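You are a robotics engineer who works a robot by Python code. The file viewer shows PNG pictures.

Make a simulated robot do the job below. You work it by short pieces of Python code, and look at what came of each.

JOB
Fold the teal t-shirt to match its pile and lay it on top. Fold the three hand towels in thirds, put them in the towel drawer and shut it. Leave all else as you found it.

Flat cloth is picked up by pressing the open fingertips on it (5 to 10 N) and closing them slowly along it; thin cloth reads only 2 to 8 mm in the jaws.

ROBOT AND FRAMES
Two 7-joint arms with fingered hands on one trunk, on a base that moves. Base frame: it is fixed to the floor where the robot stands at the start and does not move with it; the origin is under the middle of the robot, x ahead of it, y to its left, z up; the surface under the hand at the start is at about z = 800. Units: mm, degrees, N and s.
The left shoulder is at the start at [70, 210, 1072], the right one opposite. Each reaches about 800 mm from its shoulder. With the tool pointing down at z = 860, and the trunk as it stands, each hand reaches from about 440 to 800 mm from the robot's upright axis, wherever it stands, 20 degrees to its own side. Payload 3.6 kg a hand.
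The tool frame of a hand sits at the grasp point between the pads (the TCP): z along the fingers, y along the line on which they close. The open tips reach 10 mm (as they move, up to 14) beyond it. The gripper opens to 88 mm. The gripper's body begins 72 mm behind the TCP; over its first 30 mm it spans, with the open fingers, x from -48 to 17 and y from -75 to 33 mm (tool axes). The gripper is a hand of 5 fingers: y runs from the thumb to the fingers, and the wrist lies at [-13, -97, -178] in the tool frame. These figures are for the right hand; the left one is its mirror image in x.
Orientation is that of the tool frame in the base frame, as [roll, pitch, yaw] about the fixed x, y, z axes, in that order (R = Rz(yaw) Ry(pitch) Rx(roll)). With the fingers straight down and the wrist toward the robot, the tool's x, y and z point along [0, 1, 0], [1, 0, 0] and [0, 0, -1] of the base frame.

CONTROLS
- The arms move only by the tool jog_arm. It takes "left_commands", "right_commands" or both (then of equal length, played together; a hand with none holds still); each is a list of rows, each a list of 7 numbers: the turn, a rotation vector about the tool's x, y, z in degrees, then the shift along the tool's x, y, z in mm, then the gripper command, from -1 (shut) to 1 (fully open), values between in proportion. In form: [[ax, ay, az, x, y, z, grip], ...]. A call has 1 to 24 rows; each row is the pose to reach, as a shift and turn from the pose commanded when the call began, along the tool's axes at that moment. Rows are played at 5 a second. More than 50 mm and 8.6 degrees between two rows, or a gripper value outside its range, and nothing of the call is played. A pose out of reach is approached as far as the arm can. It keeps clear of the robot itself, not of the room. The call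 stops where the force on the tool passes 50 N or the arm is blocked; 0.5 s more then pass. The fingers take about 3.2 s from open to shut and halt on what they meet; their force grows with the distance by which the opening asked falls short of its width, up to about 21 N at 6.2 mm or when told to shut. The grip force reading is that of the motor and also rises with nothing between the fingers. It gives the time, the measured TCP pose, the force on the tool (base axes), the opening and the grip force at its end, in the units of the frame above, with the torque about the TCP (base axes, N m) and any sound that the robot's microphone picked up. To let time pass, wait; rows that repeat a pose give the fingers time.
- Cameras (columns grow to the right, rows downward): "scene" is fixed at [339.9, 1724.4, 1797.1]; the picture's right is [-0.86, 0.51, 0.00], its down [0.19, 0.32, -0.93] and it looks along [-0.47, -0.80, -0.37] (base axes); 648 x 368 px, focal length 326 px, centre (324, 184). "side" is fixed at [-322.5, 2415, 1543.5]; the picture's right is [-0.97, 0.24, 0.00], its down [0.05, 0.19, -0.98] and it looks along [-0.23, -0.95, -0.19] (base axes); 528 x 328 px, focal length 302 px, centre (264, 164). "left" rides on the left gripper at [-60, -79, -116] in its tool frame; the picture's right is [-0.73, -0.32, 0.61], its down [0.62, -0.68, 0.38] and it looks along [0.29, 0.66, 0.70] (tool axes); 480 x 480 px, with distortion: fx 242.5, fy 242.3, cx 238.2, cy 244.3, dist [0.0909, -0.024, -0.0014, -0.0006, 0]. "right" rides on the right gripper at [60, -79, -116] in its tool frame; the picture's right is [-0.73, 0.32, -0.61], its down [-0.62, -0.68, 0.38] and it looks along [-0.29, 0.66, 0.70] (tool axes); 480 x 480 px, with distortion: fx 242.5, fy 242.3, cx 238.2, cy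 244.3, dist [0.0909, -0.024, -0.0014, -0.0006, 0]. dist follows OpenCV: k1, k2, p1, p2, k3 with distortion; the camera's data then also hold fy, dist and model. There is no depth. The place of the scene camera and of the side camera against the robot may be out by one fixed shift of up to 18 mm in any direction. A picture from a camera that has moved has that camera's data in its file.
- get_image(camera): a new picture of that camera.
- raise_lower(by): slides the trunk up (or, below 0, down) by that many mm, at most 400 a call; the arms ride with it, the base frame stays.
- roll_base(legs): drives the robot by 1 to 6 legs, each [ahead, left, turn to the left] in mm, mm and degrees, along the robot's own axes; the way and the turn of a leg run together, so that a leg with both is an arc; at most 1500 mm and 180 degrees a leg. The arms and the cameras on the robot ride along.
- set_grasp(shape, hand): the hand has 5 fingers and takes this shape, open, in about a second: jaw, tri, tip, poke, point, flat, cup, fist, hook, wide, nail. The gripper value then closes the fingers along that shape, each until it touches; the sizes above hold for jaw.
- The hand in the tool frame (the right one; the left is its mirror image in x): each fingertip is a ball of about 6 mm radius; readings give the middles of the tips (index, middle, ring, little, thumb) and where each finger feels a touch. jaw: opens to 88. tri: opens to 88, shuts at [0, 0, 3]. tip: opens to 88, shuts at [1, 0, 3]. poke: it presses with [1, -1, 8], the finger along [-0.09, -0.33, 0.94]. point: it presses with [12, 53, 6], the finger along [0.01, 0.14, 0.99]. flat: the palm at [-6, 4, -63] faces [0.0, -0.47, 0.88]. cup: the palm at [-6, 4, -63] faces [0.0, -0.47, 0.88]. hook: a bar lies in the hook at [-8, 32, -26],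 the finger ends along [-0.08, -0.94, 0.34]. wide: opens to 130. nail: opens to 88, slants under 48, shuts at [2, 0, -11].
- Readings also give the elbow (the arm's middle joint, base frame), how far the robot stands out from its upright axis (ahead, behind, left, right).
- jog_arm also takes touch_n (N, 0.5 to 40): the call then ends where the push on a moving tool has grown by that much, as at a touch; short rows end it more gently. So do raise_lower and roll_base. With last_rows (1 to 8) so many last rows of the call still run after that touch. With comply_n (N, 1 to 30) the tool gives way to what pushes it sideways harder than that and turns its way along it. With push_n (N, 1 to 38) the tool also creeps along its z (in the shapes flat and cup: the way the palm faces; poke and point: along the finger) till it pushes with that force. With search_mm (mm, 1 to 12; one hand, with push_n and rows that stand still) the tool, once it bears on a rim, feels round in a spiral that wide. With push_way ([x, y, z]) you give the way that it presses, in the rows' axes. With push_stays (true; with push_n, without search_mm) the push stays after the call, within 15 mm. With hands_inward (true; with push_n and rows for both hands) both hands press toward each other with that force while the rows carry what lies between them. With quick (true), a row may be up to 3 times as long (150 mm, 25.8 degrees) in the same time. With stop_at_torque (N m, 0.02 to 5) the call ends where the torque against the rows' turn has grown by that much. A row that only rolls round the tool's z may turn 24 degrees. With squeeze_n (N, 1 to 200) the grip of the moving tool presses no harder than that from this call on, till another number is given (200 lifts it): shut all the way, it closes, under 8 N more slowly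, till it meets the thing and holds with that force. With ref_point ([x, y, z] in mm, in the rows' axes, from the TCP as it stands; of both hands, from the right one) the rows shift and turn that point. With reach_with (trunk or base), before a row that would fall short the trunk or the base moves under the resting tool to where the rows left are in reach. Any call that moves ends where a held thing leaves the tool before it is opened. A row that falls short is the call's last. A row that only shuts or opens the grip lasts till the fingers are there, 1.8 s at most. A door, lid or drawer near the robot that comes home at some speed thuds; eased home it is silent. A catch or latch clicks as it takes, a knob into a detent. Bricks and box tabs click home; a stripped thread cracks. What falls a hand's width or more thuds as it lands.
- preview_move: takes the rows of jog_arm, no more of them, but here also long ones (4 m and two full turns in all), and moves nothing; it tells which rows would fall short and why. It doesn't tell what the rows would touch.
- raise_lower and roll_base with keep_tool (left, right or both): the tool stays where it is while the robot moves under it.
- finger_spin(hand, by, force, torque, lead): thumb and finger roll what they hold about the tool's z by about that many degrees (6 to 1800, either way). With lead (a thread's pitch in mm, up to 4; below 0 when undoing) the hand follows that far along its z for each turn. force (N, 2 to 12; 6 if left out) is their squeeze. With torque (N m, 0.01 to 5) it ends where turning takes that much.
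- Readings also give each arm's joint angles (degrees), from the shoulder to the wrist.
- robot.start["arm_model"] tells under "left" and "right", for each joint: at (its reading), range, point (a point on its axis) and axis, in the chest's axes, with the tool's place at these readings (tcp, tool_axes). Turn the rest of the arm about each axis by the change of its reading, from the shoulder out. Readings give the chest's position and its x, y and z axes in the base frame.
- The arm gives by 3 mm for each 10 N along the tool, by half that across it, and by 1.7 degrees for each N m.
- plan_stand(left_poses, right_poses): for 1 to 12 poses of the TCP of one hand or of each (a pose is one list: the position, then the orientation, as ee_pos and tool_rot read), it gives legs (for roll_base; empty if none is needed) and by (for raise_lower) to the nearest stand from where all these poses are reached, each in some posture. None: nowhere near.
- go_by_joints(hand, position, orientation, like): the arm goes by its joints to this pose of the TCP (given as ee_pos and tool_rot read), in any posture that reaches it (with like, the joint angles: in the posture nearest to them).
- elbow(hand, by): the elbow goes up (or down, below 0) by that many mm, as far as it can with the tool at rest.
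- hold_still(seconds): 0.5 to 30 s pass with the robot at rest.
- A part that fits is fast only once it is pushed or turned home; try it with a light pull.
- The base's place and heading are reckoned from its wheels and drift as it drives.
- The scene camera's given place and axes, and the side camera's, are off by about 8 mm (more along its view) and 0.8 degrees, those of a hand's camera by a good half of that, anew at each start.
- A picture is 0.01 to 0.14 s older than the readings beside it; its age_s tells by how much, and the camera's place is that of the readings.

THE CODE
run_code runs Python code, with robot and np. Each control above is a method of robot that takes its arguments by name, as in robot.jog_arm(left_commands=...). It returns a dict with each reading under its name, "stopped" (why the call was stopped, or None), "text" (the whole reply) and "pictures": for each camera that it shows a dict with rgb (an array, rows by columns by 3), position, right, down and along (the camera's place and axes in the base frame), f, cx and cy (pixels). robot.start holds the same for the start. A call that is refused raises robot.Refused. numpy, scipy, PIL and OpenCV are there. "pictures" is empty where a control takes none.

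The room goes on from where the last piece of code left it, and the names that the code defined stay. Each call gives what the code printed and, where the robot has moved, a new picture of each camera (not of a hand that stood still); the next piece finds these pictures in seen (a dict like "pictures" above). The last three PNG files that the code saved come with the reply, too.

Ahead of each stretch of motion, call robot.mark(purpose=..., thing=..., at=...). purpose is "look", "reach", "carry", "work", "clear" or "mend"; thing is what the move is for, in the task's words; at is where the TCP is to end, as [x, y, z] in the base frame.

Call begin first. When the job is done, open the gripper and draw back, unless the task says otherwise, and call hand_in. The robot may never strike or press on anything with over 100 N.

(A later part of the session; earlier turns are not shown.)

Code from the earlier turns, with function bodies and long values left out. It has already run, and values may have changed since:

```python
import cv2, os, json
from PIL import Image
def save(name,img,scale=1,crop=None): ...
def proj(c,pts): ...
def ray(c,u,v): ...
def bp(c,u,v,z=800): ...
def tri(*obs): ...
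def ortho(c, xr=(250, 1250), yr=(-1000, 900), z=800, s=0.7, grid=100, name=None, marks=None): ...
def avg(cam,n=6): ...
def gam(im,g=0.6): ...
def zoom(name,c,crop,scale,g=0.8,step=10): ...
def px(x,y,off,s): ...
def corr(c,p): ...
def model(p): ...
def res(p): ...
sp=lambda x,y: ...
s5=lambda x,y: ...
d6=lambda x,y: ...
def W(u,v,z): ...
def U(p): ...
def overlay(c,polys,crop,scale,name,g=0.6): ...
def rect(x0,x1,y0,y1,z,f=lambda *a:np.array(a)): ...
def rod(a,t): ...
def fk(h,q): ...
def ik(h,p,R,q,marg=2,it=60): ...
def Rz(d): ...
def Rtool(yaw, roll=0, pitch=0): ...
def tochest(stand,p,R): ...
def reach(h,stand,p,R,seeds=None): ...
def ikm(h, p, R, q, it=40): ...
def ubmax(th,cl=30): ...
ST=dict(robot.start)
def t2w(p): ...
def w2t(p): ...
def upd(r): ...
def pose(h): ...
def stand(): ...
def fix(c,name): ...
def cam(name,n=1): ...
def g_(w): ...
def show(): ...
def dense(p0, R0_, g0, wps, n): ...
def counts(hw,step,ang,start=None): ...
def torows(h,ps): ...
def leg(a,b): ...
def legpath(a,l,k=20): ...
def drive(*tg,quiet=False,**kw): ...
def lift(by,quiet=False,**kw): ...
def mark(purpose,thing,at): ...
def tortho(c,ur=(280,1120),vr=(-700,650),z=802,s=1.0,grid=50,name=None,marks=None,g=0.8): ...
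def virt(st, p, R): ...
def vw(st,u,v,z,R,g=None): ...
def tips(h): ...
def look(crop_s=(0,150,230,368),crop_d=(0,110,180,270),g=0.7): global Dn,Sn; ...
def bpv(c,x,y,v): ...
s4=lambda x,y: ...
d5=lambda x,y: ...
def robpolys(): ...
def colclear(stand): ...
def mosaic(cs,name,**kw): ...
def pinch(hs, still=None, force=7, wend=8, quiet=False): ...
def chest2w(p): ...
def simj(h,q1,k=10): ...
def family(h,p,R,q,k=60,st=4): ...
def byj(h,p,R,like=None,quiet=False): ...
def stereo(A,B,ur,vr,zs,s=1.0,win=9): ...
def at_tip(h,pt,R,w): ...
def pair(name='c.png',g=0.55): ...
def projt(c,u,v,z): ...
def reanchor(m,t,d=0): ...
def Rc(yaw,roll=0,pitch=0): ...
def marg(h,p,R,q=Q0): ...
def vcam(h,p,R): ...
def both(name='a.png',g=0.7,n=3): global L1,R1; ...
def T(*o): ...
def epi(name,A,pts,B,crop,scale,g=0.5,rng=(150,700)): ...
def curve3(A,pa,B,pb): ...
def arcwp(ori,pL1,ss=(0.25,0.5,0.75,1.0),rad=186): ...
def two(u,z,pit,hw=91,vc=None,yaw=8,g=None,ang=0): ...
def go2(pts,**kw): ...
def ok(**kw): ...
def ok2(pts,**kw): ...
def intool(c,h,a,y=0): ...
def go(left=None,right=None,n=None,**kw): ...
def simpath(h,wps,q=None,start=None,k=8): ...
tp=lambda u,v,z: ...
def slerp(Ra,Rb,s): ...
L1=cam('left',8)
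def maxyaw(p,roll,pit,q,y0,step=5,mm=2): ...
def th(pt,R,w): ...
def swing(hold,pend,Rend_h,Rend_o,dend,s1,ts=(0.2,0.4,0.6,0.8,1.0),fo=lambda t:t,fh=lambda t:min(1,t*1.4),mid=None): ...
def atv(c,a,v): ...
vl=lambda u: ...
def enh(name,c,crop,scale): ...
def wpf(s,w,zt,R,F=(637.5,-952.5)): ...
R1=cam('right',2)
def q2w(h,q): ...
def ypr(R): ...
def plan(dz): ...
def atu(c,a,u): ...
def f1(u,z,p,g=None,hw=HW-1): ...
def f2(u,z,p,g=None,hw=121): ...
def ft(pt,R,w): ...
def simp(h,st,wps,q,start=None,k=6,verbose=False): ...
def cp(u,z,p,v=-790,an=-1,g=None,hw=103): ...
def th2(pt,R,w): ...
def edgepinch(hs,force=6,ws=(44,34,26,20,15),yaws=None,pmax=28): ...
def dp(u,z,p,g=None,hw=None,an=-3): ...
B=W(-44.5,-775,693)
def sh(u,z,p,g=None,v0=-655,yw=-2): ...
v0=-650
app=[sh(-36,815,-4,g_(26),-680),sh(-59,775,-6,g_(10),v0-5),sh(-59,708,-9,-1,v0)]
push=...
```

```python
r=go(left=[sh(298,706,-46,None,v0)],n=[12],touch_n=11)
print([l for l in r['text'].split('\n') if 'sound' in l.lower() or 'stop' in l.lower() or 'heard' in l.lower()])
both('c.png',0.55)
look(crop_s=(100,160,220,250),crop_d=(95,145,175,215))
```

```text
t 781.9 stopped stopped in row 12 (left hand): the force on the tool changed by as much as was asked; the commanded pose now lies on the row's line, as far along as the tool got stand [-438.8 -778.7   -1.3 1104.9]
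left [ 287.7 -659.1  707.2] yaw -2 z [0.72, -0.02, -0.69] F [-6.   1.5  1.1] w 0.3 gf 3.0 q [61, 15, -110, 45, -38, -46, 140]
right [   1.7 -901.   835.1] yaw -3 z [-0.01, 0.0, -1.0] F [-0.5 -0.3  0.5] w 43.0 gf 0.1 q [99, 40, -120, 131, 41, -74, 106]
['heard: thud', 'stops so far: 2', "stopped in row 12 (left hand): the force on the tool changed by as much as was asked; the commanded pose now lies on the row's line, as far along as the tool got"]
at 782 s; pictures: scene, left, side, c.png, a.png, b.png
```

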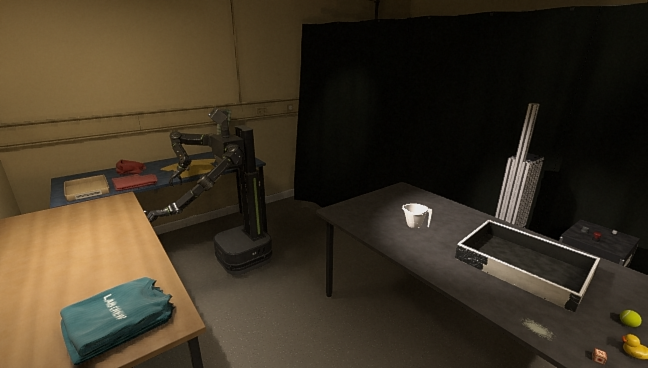

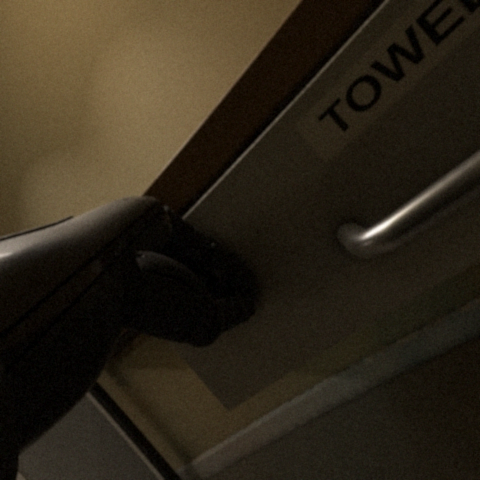

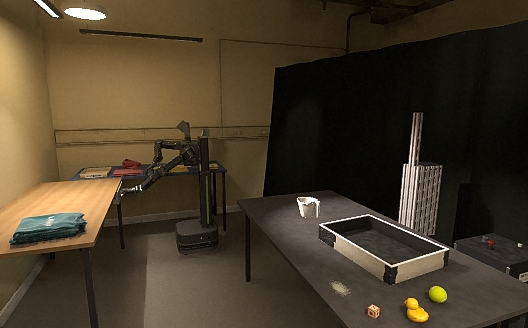

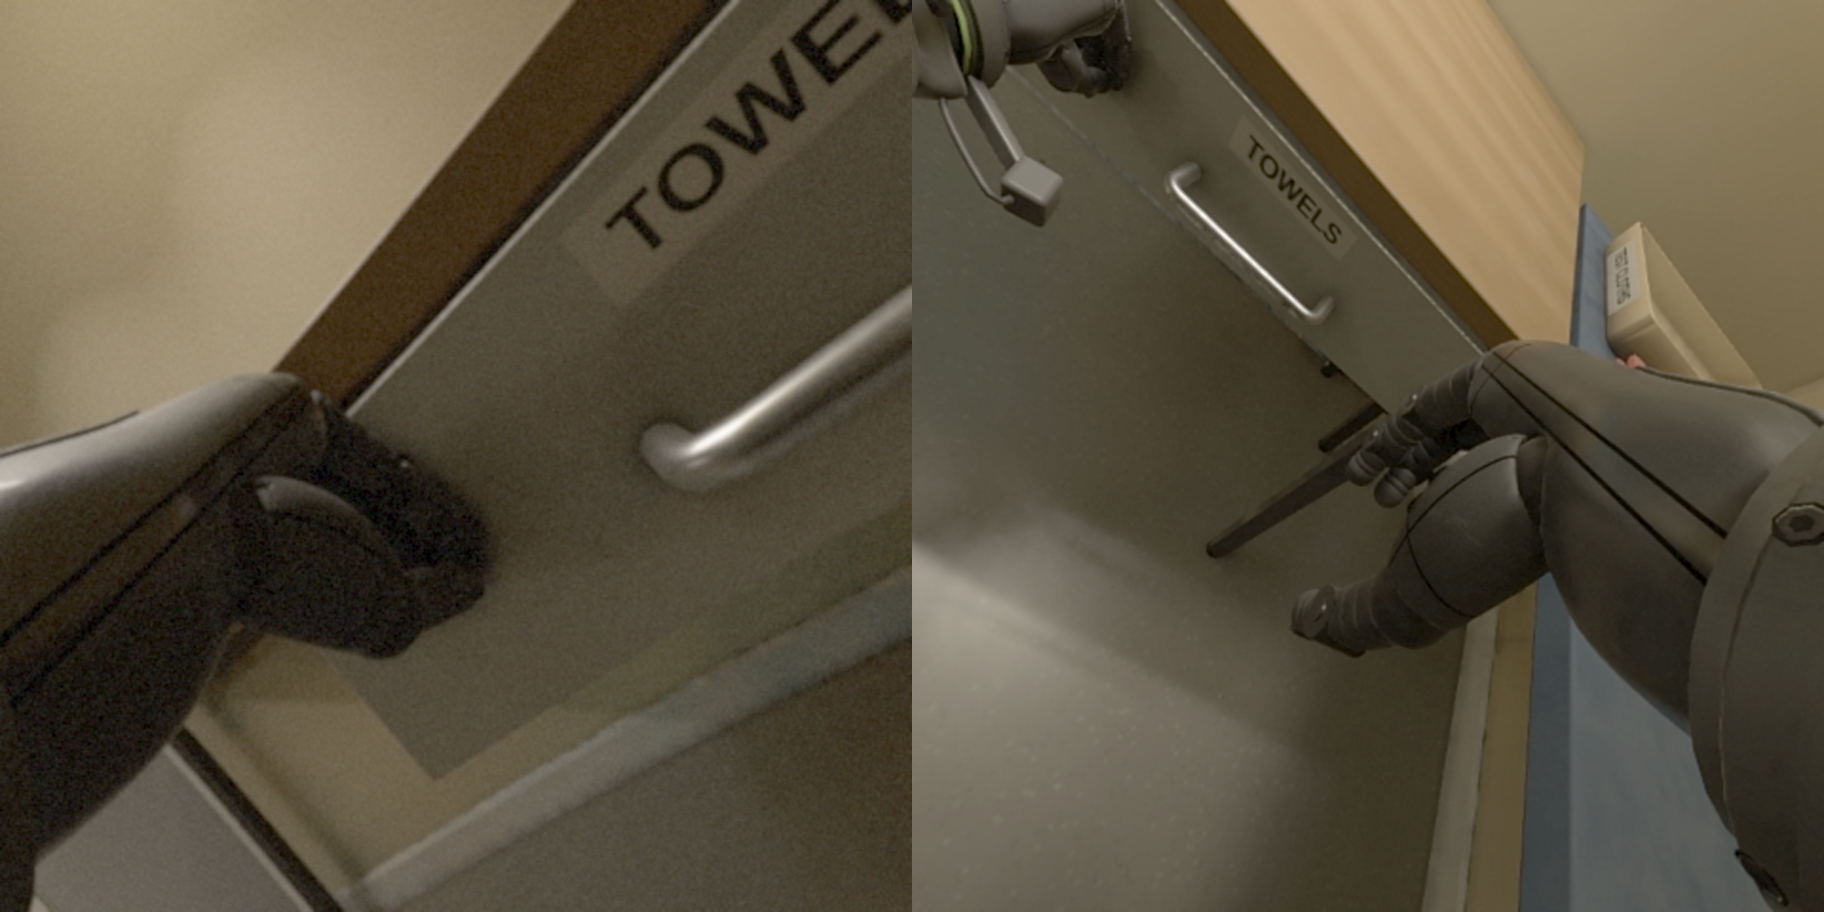

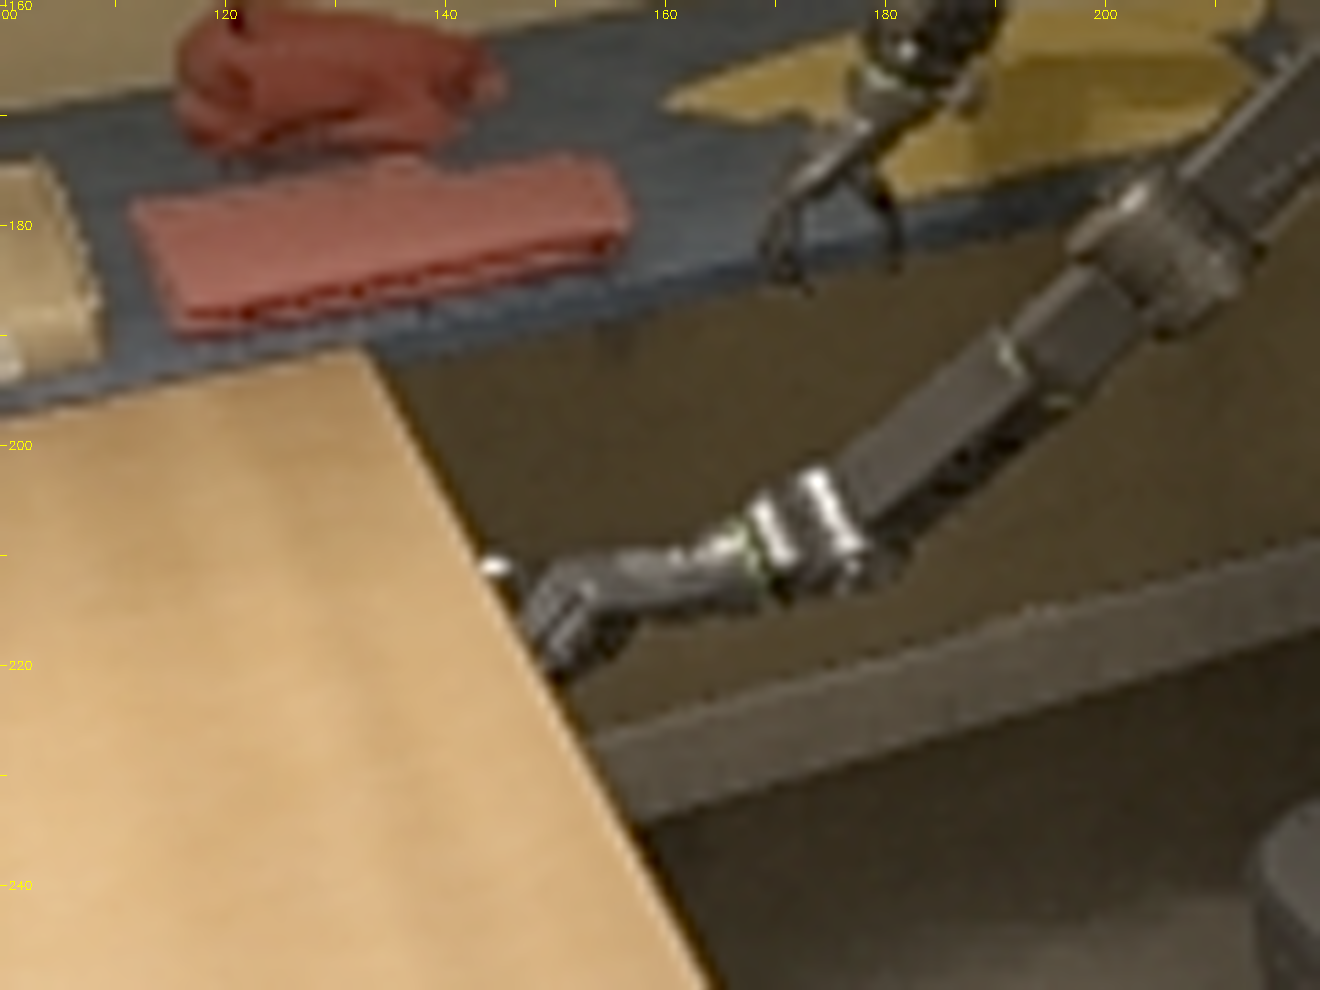

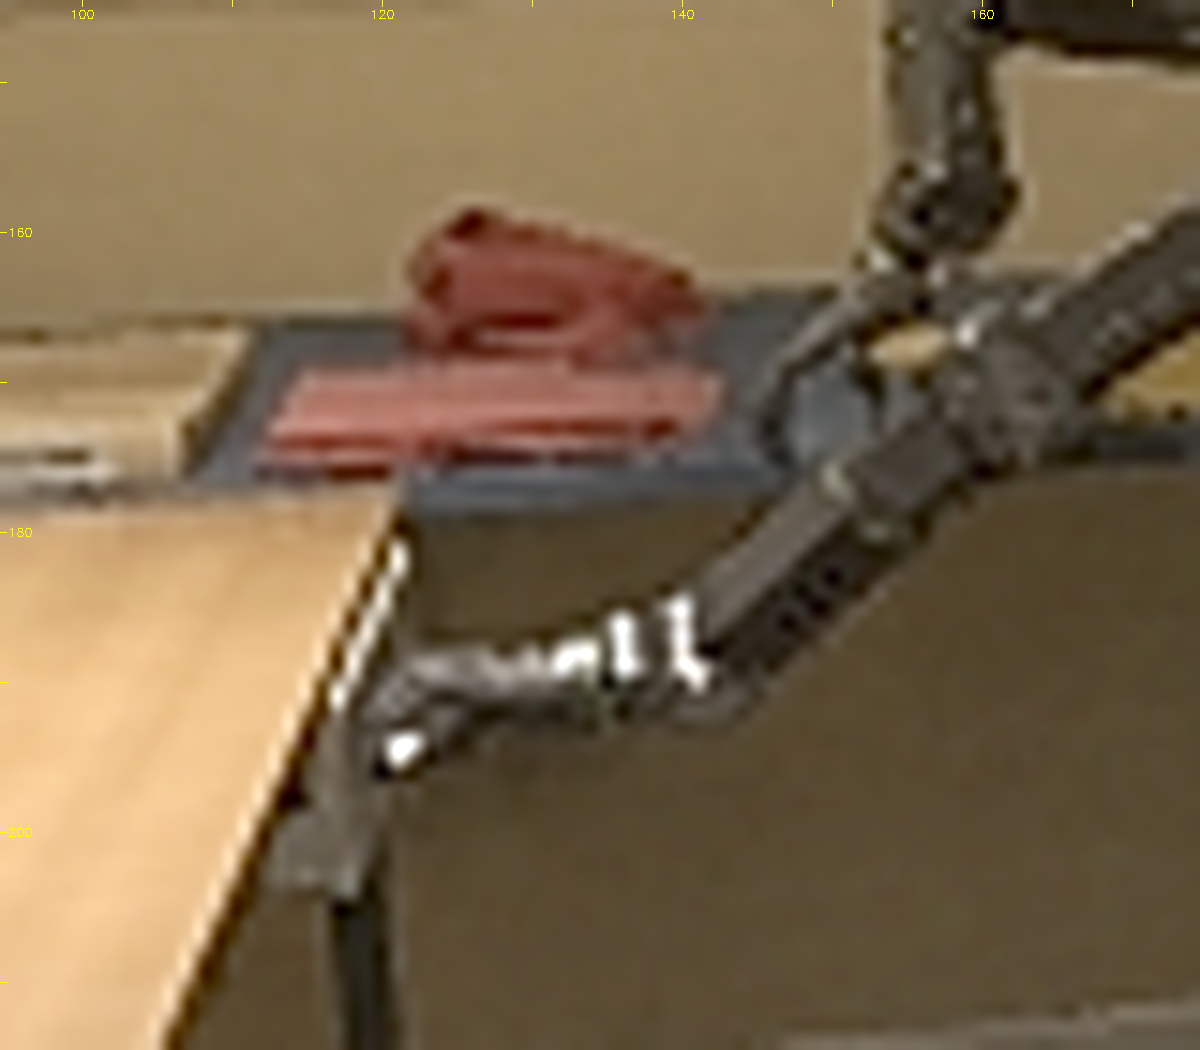

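```python
wl=[sh(235,715,-42,g_(10),v0),sh(140,780,-25,g_(55),v0),sh(70,840,-8,1,v0)]
pr_,Rr_=pose('right')
wr=[(None,None,g_(50)),(None,None,g_(72)),(None,None,1)]
print(ok(left=wl,right=wr))
mark('clear','towel drawer',W(70,-652,840))
go(left=wl,right=wr,n=[3,6,6])
both('c.png',0.55)
look(crop_s=(0,150,230,368),crop_d=(0,110,200,270))
```

```text
True
t 785.5 stopped None stand [-438.9 -778.7   -1.3 1104.6]
left [  72.3 -650.1  840. ] yaw -3 z [0.13, -0.01, -0.99] F [ 0.5 -0.4  0.1] w 83.4 gf 0.1 q [89, 48, -109, 123, 31, -68, 92]
right [   1.9 -900.5  835.2] yaw -3 z [-0.01, 0.0, -1.0] F [ 0.2 -0.4  0.2] w 82.6 gf 0.1 q [99, 40, -120, 131, 41, -74, 106]
at 785 s; pictures: scene, right, left, side, c.png, a.png, b.png
```

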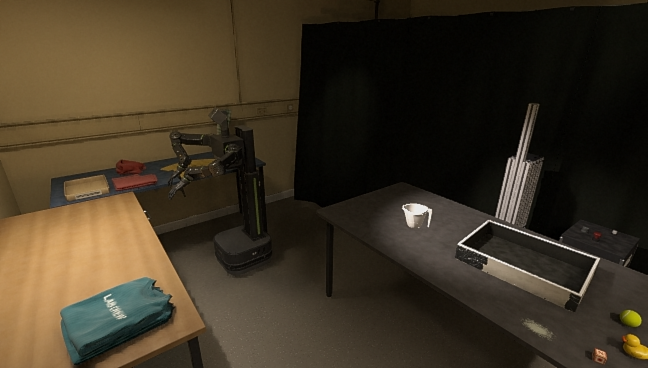

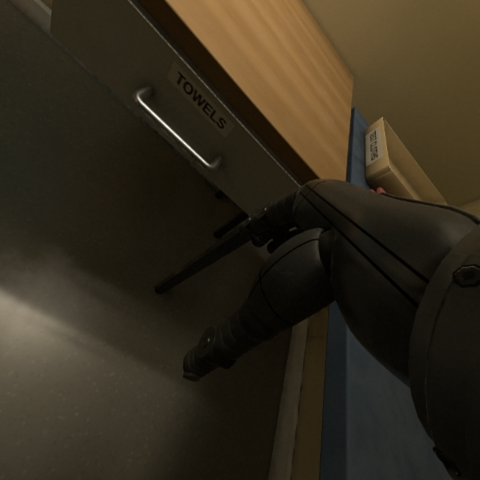

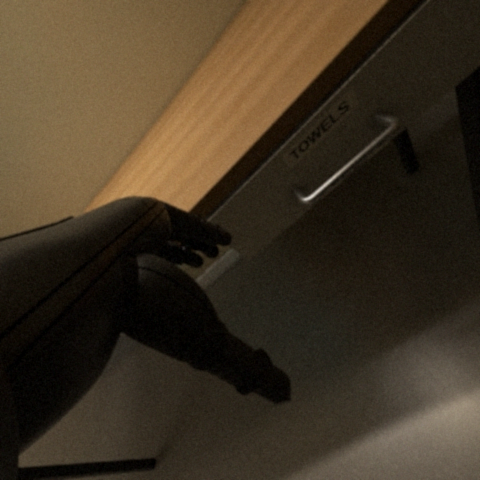

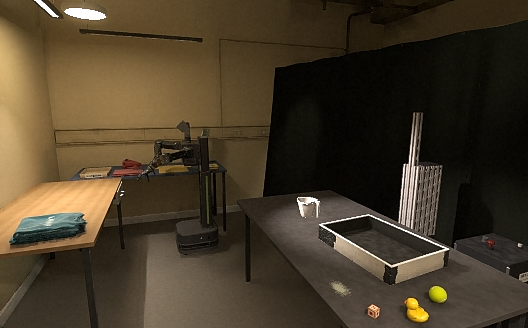

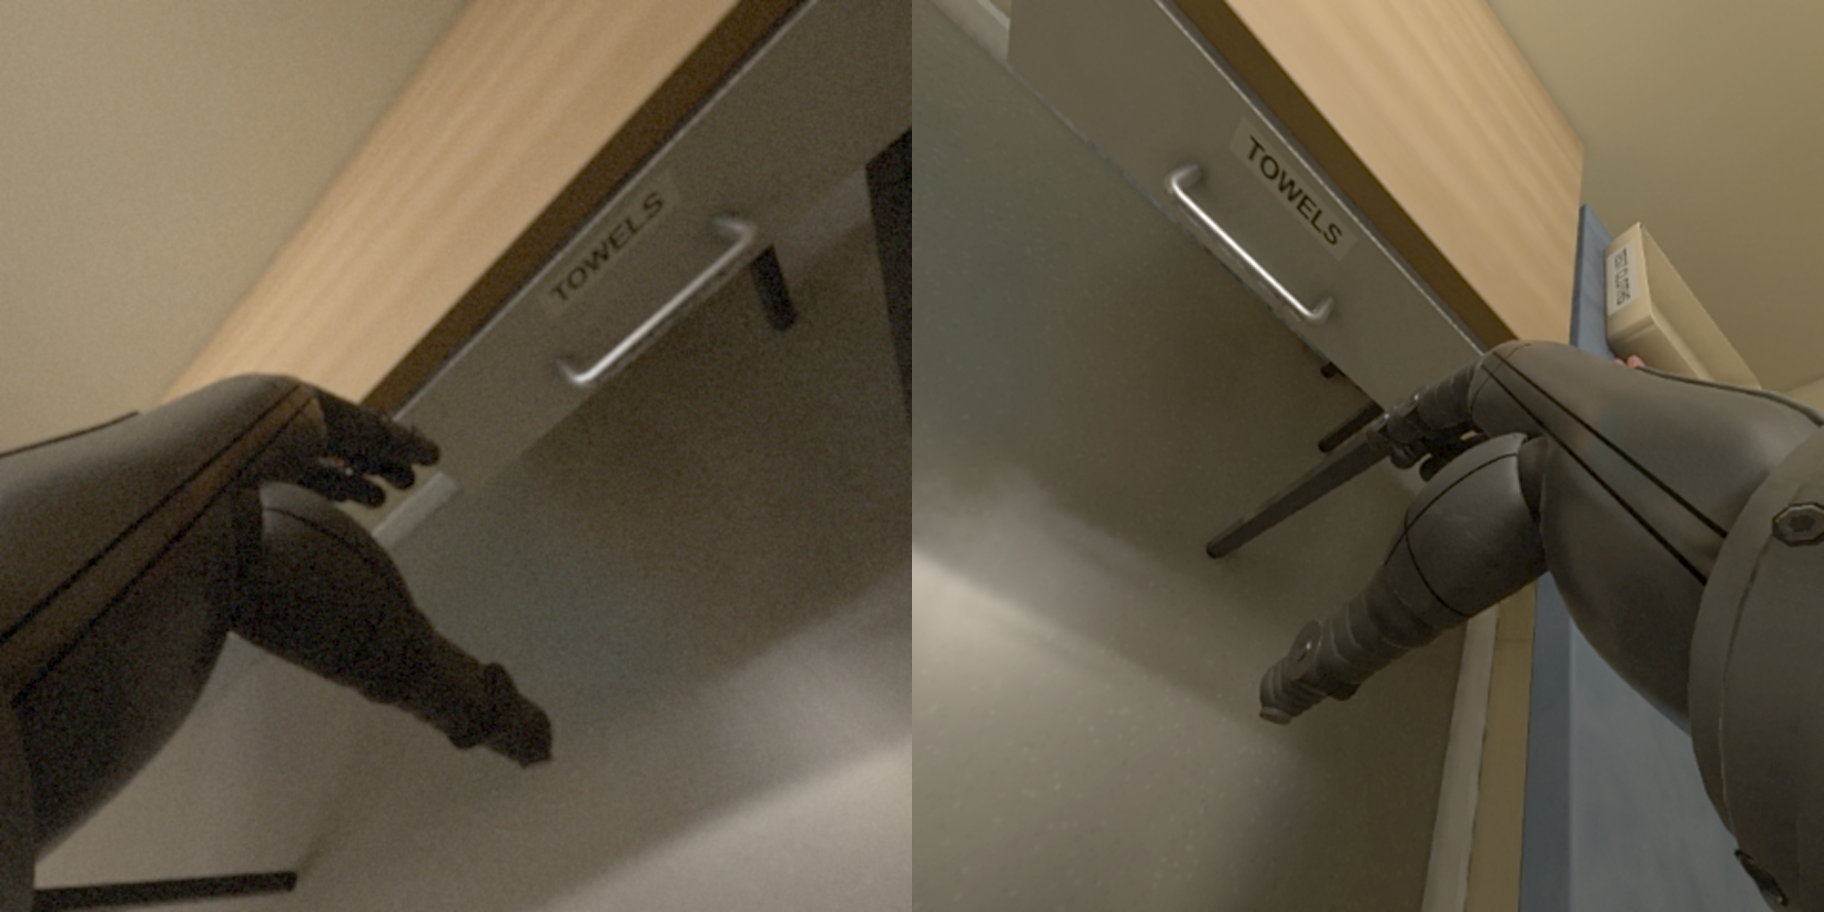

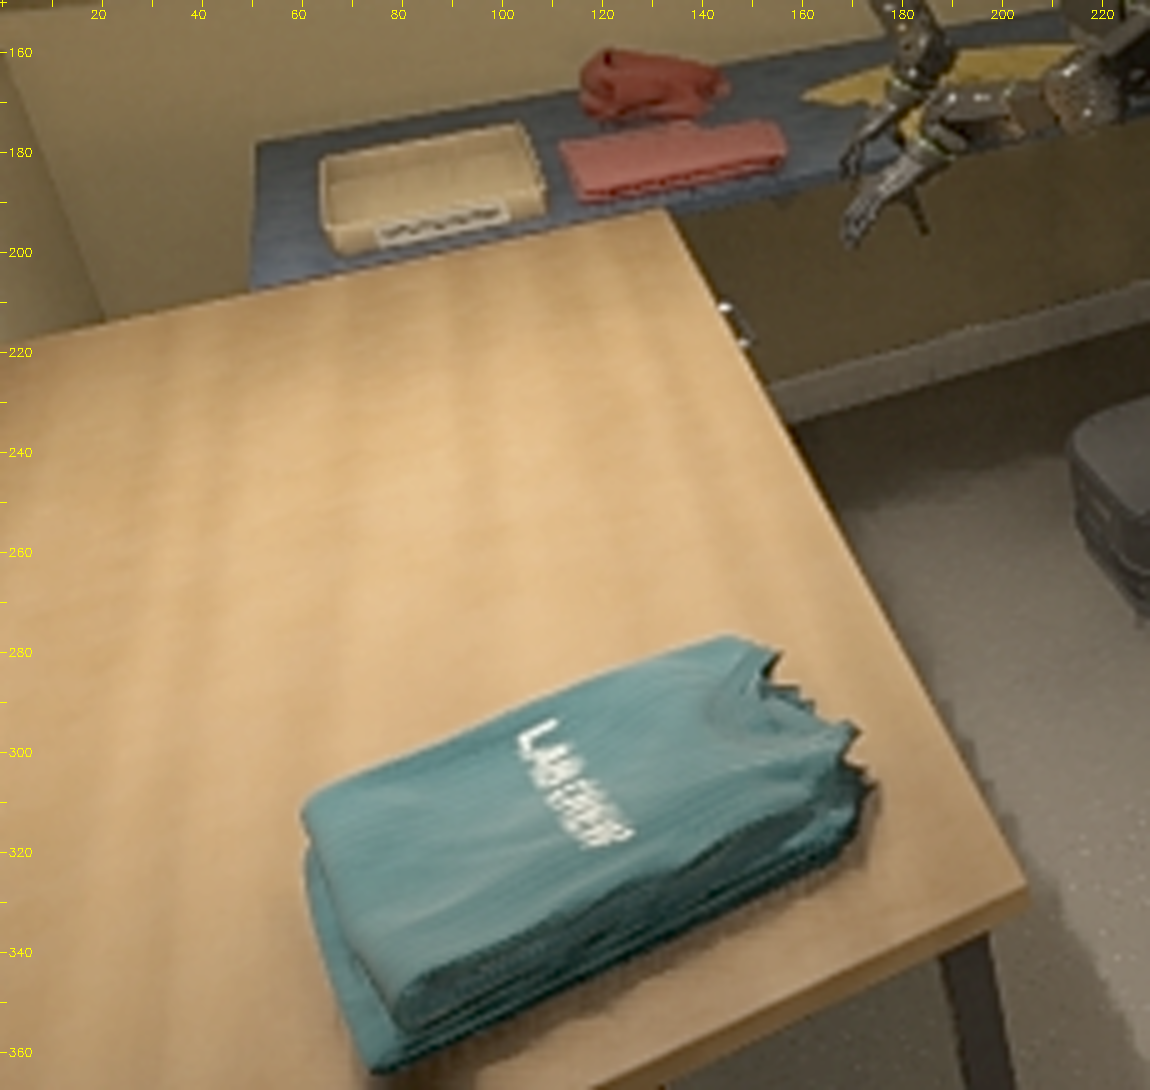

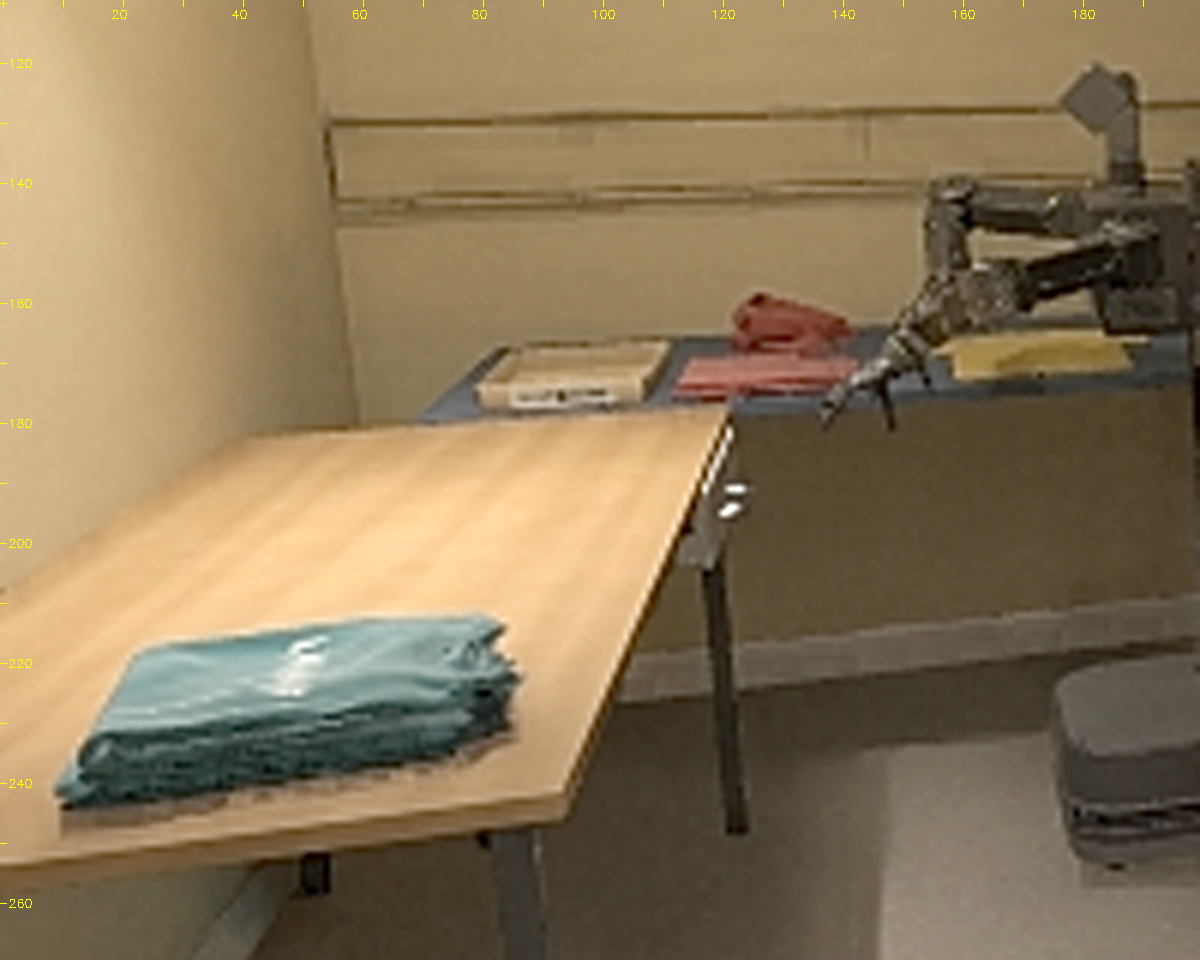

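```python
s0=robot.start['pictures']['scene']['rgb'];s1=cam('scene',2)['rgb']
Image.fromarray(np.vstack([cv2.resize(gam(np.asarray(s),0.7)[90:],None,fx=2.4,fy=2.4,interpolation=cv2.INTER_CUBIC) for s in(s0,s1)])).save('a.png')
```

```text
at 785 s; pictures: a.png
```

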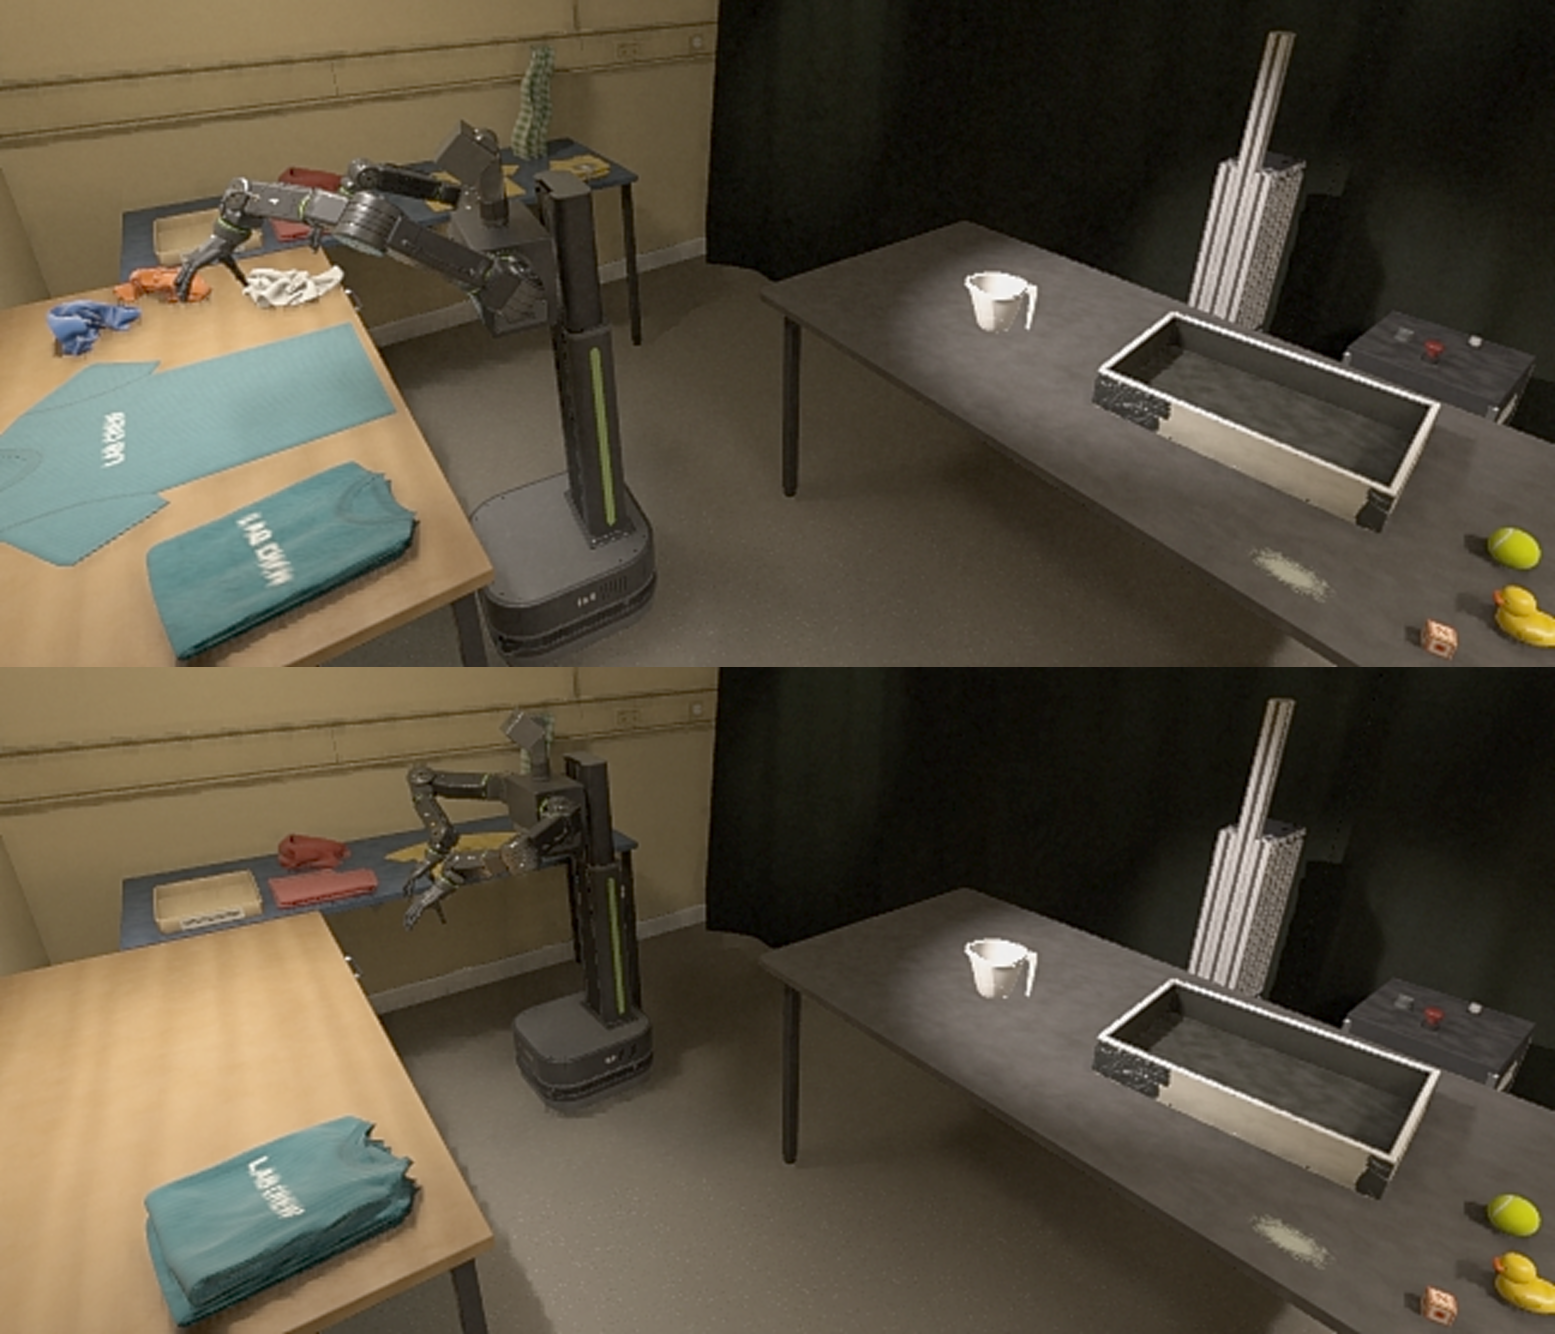

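Request:
hand_in()

```text
Handed in.
```

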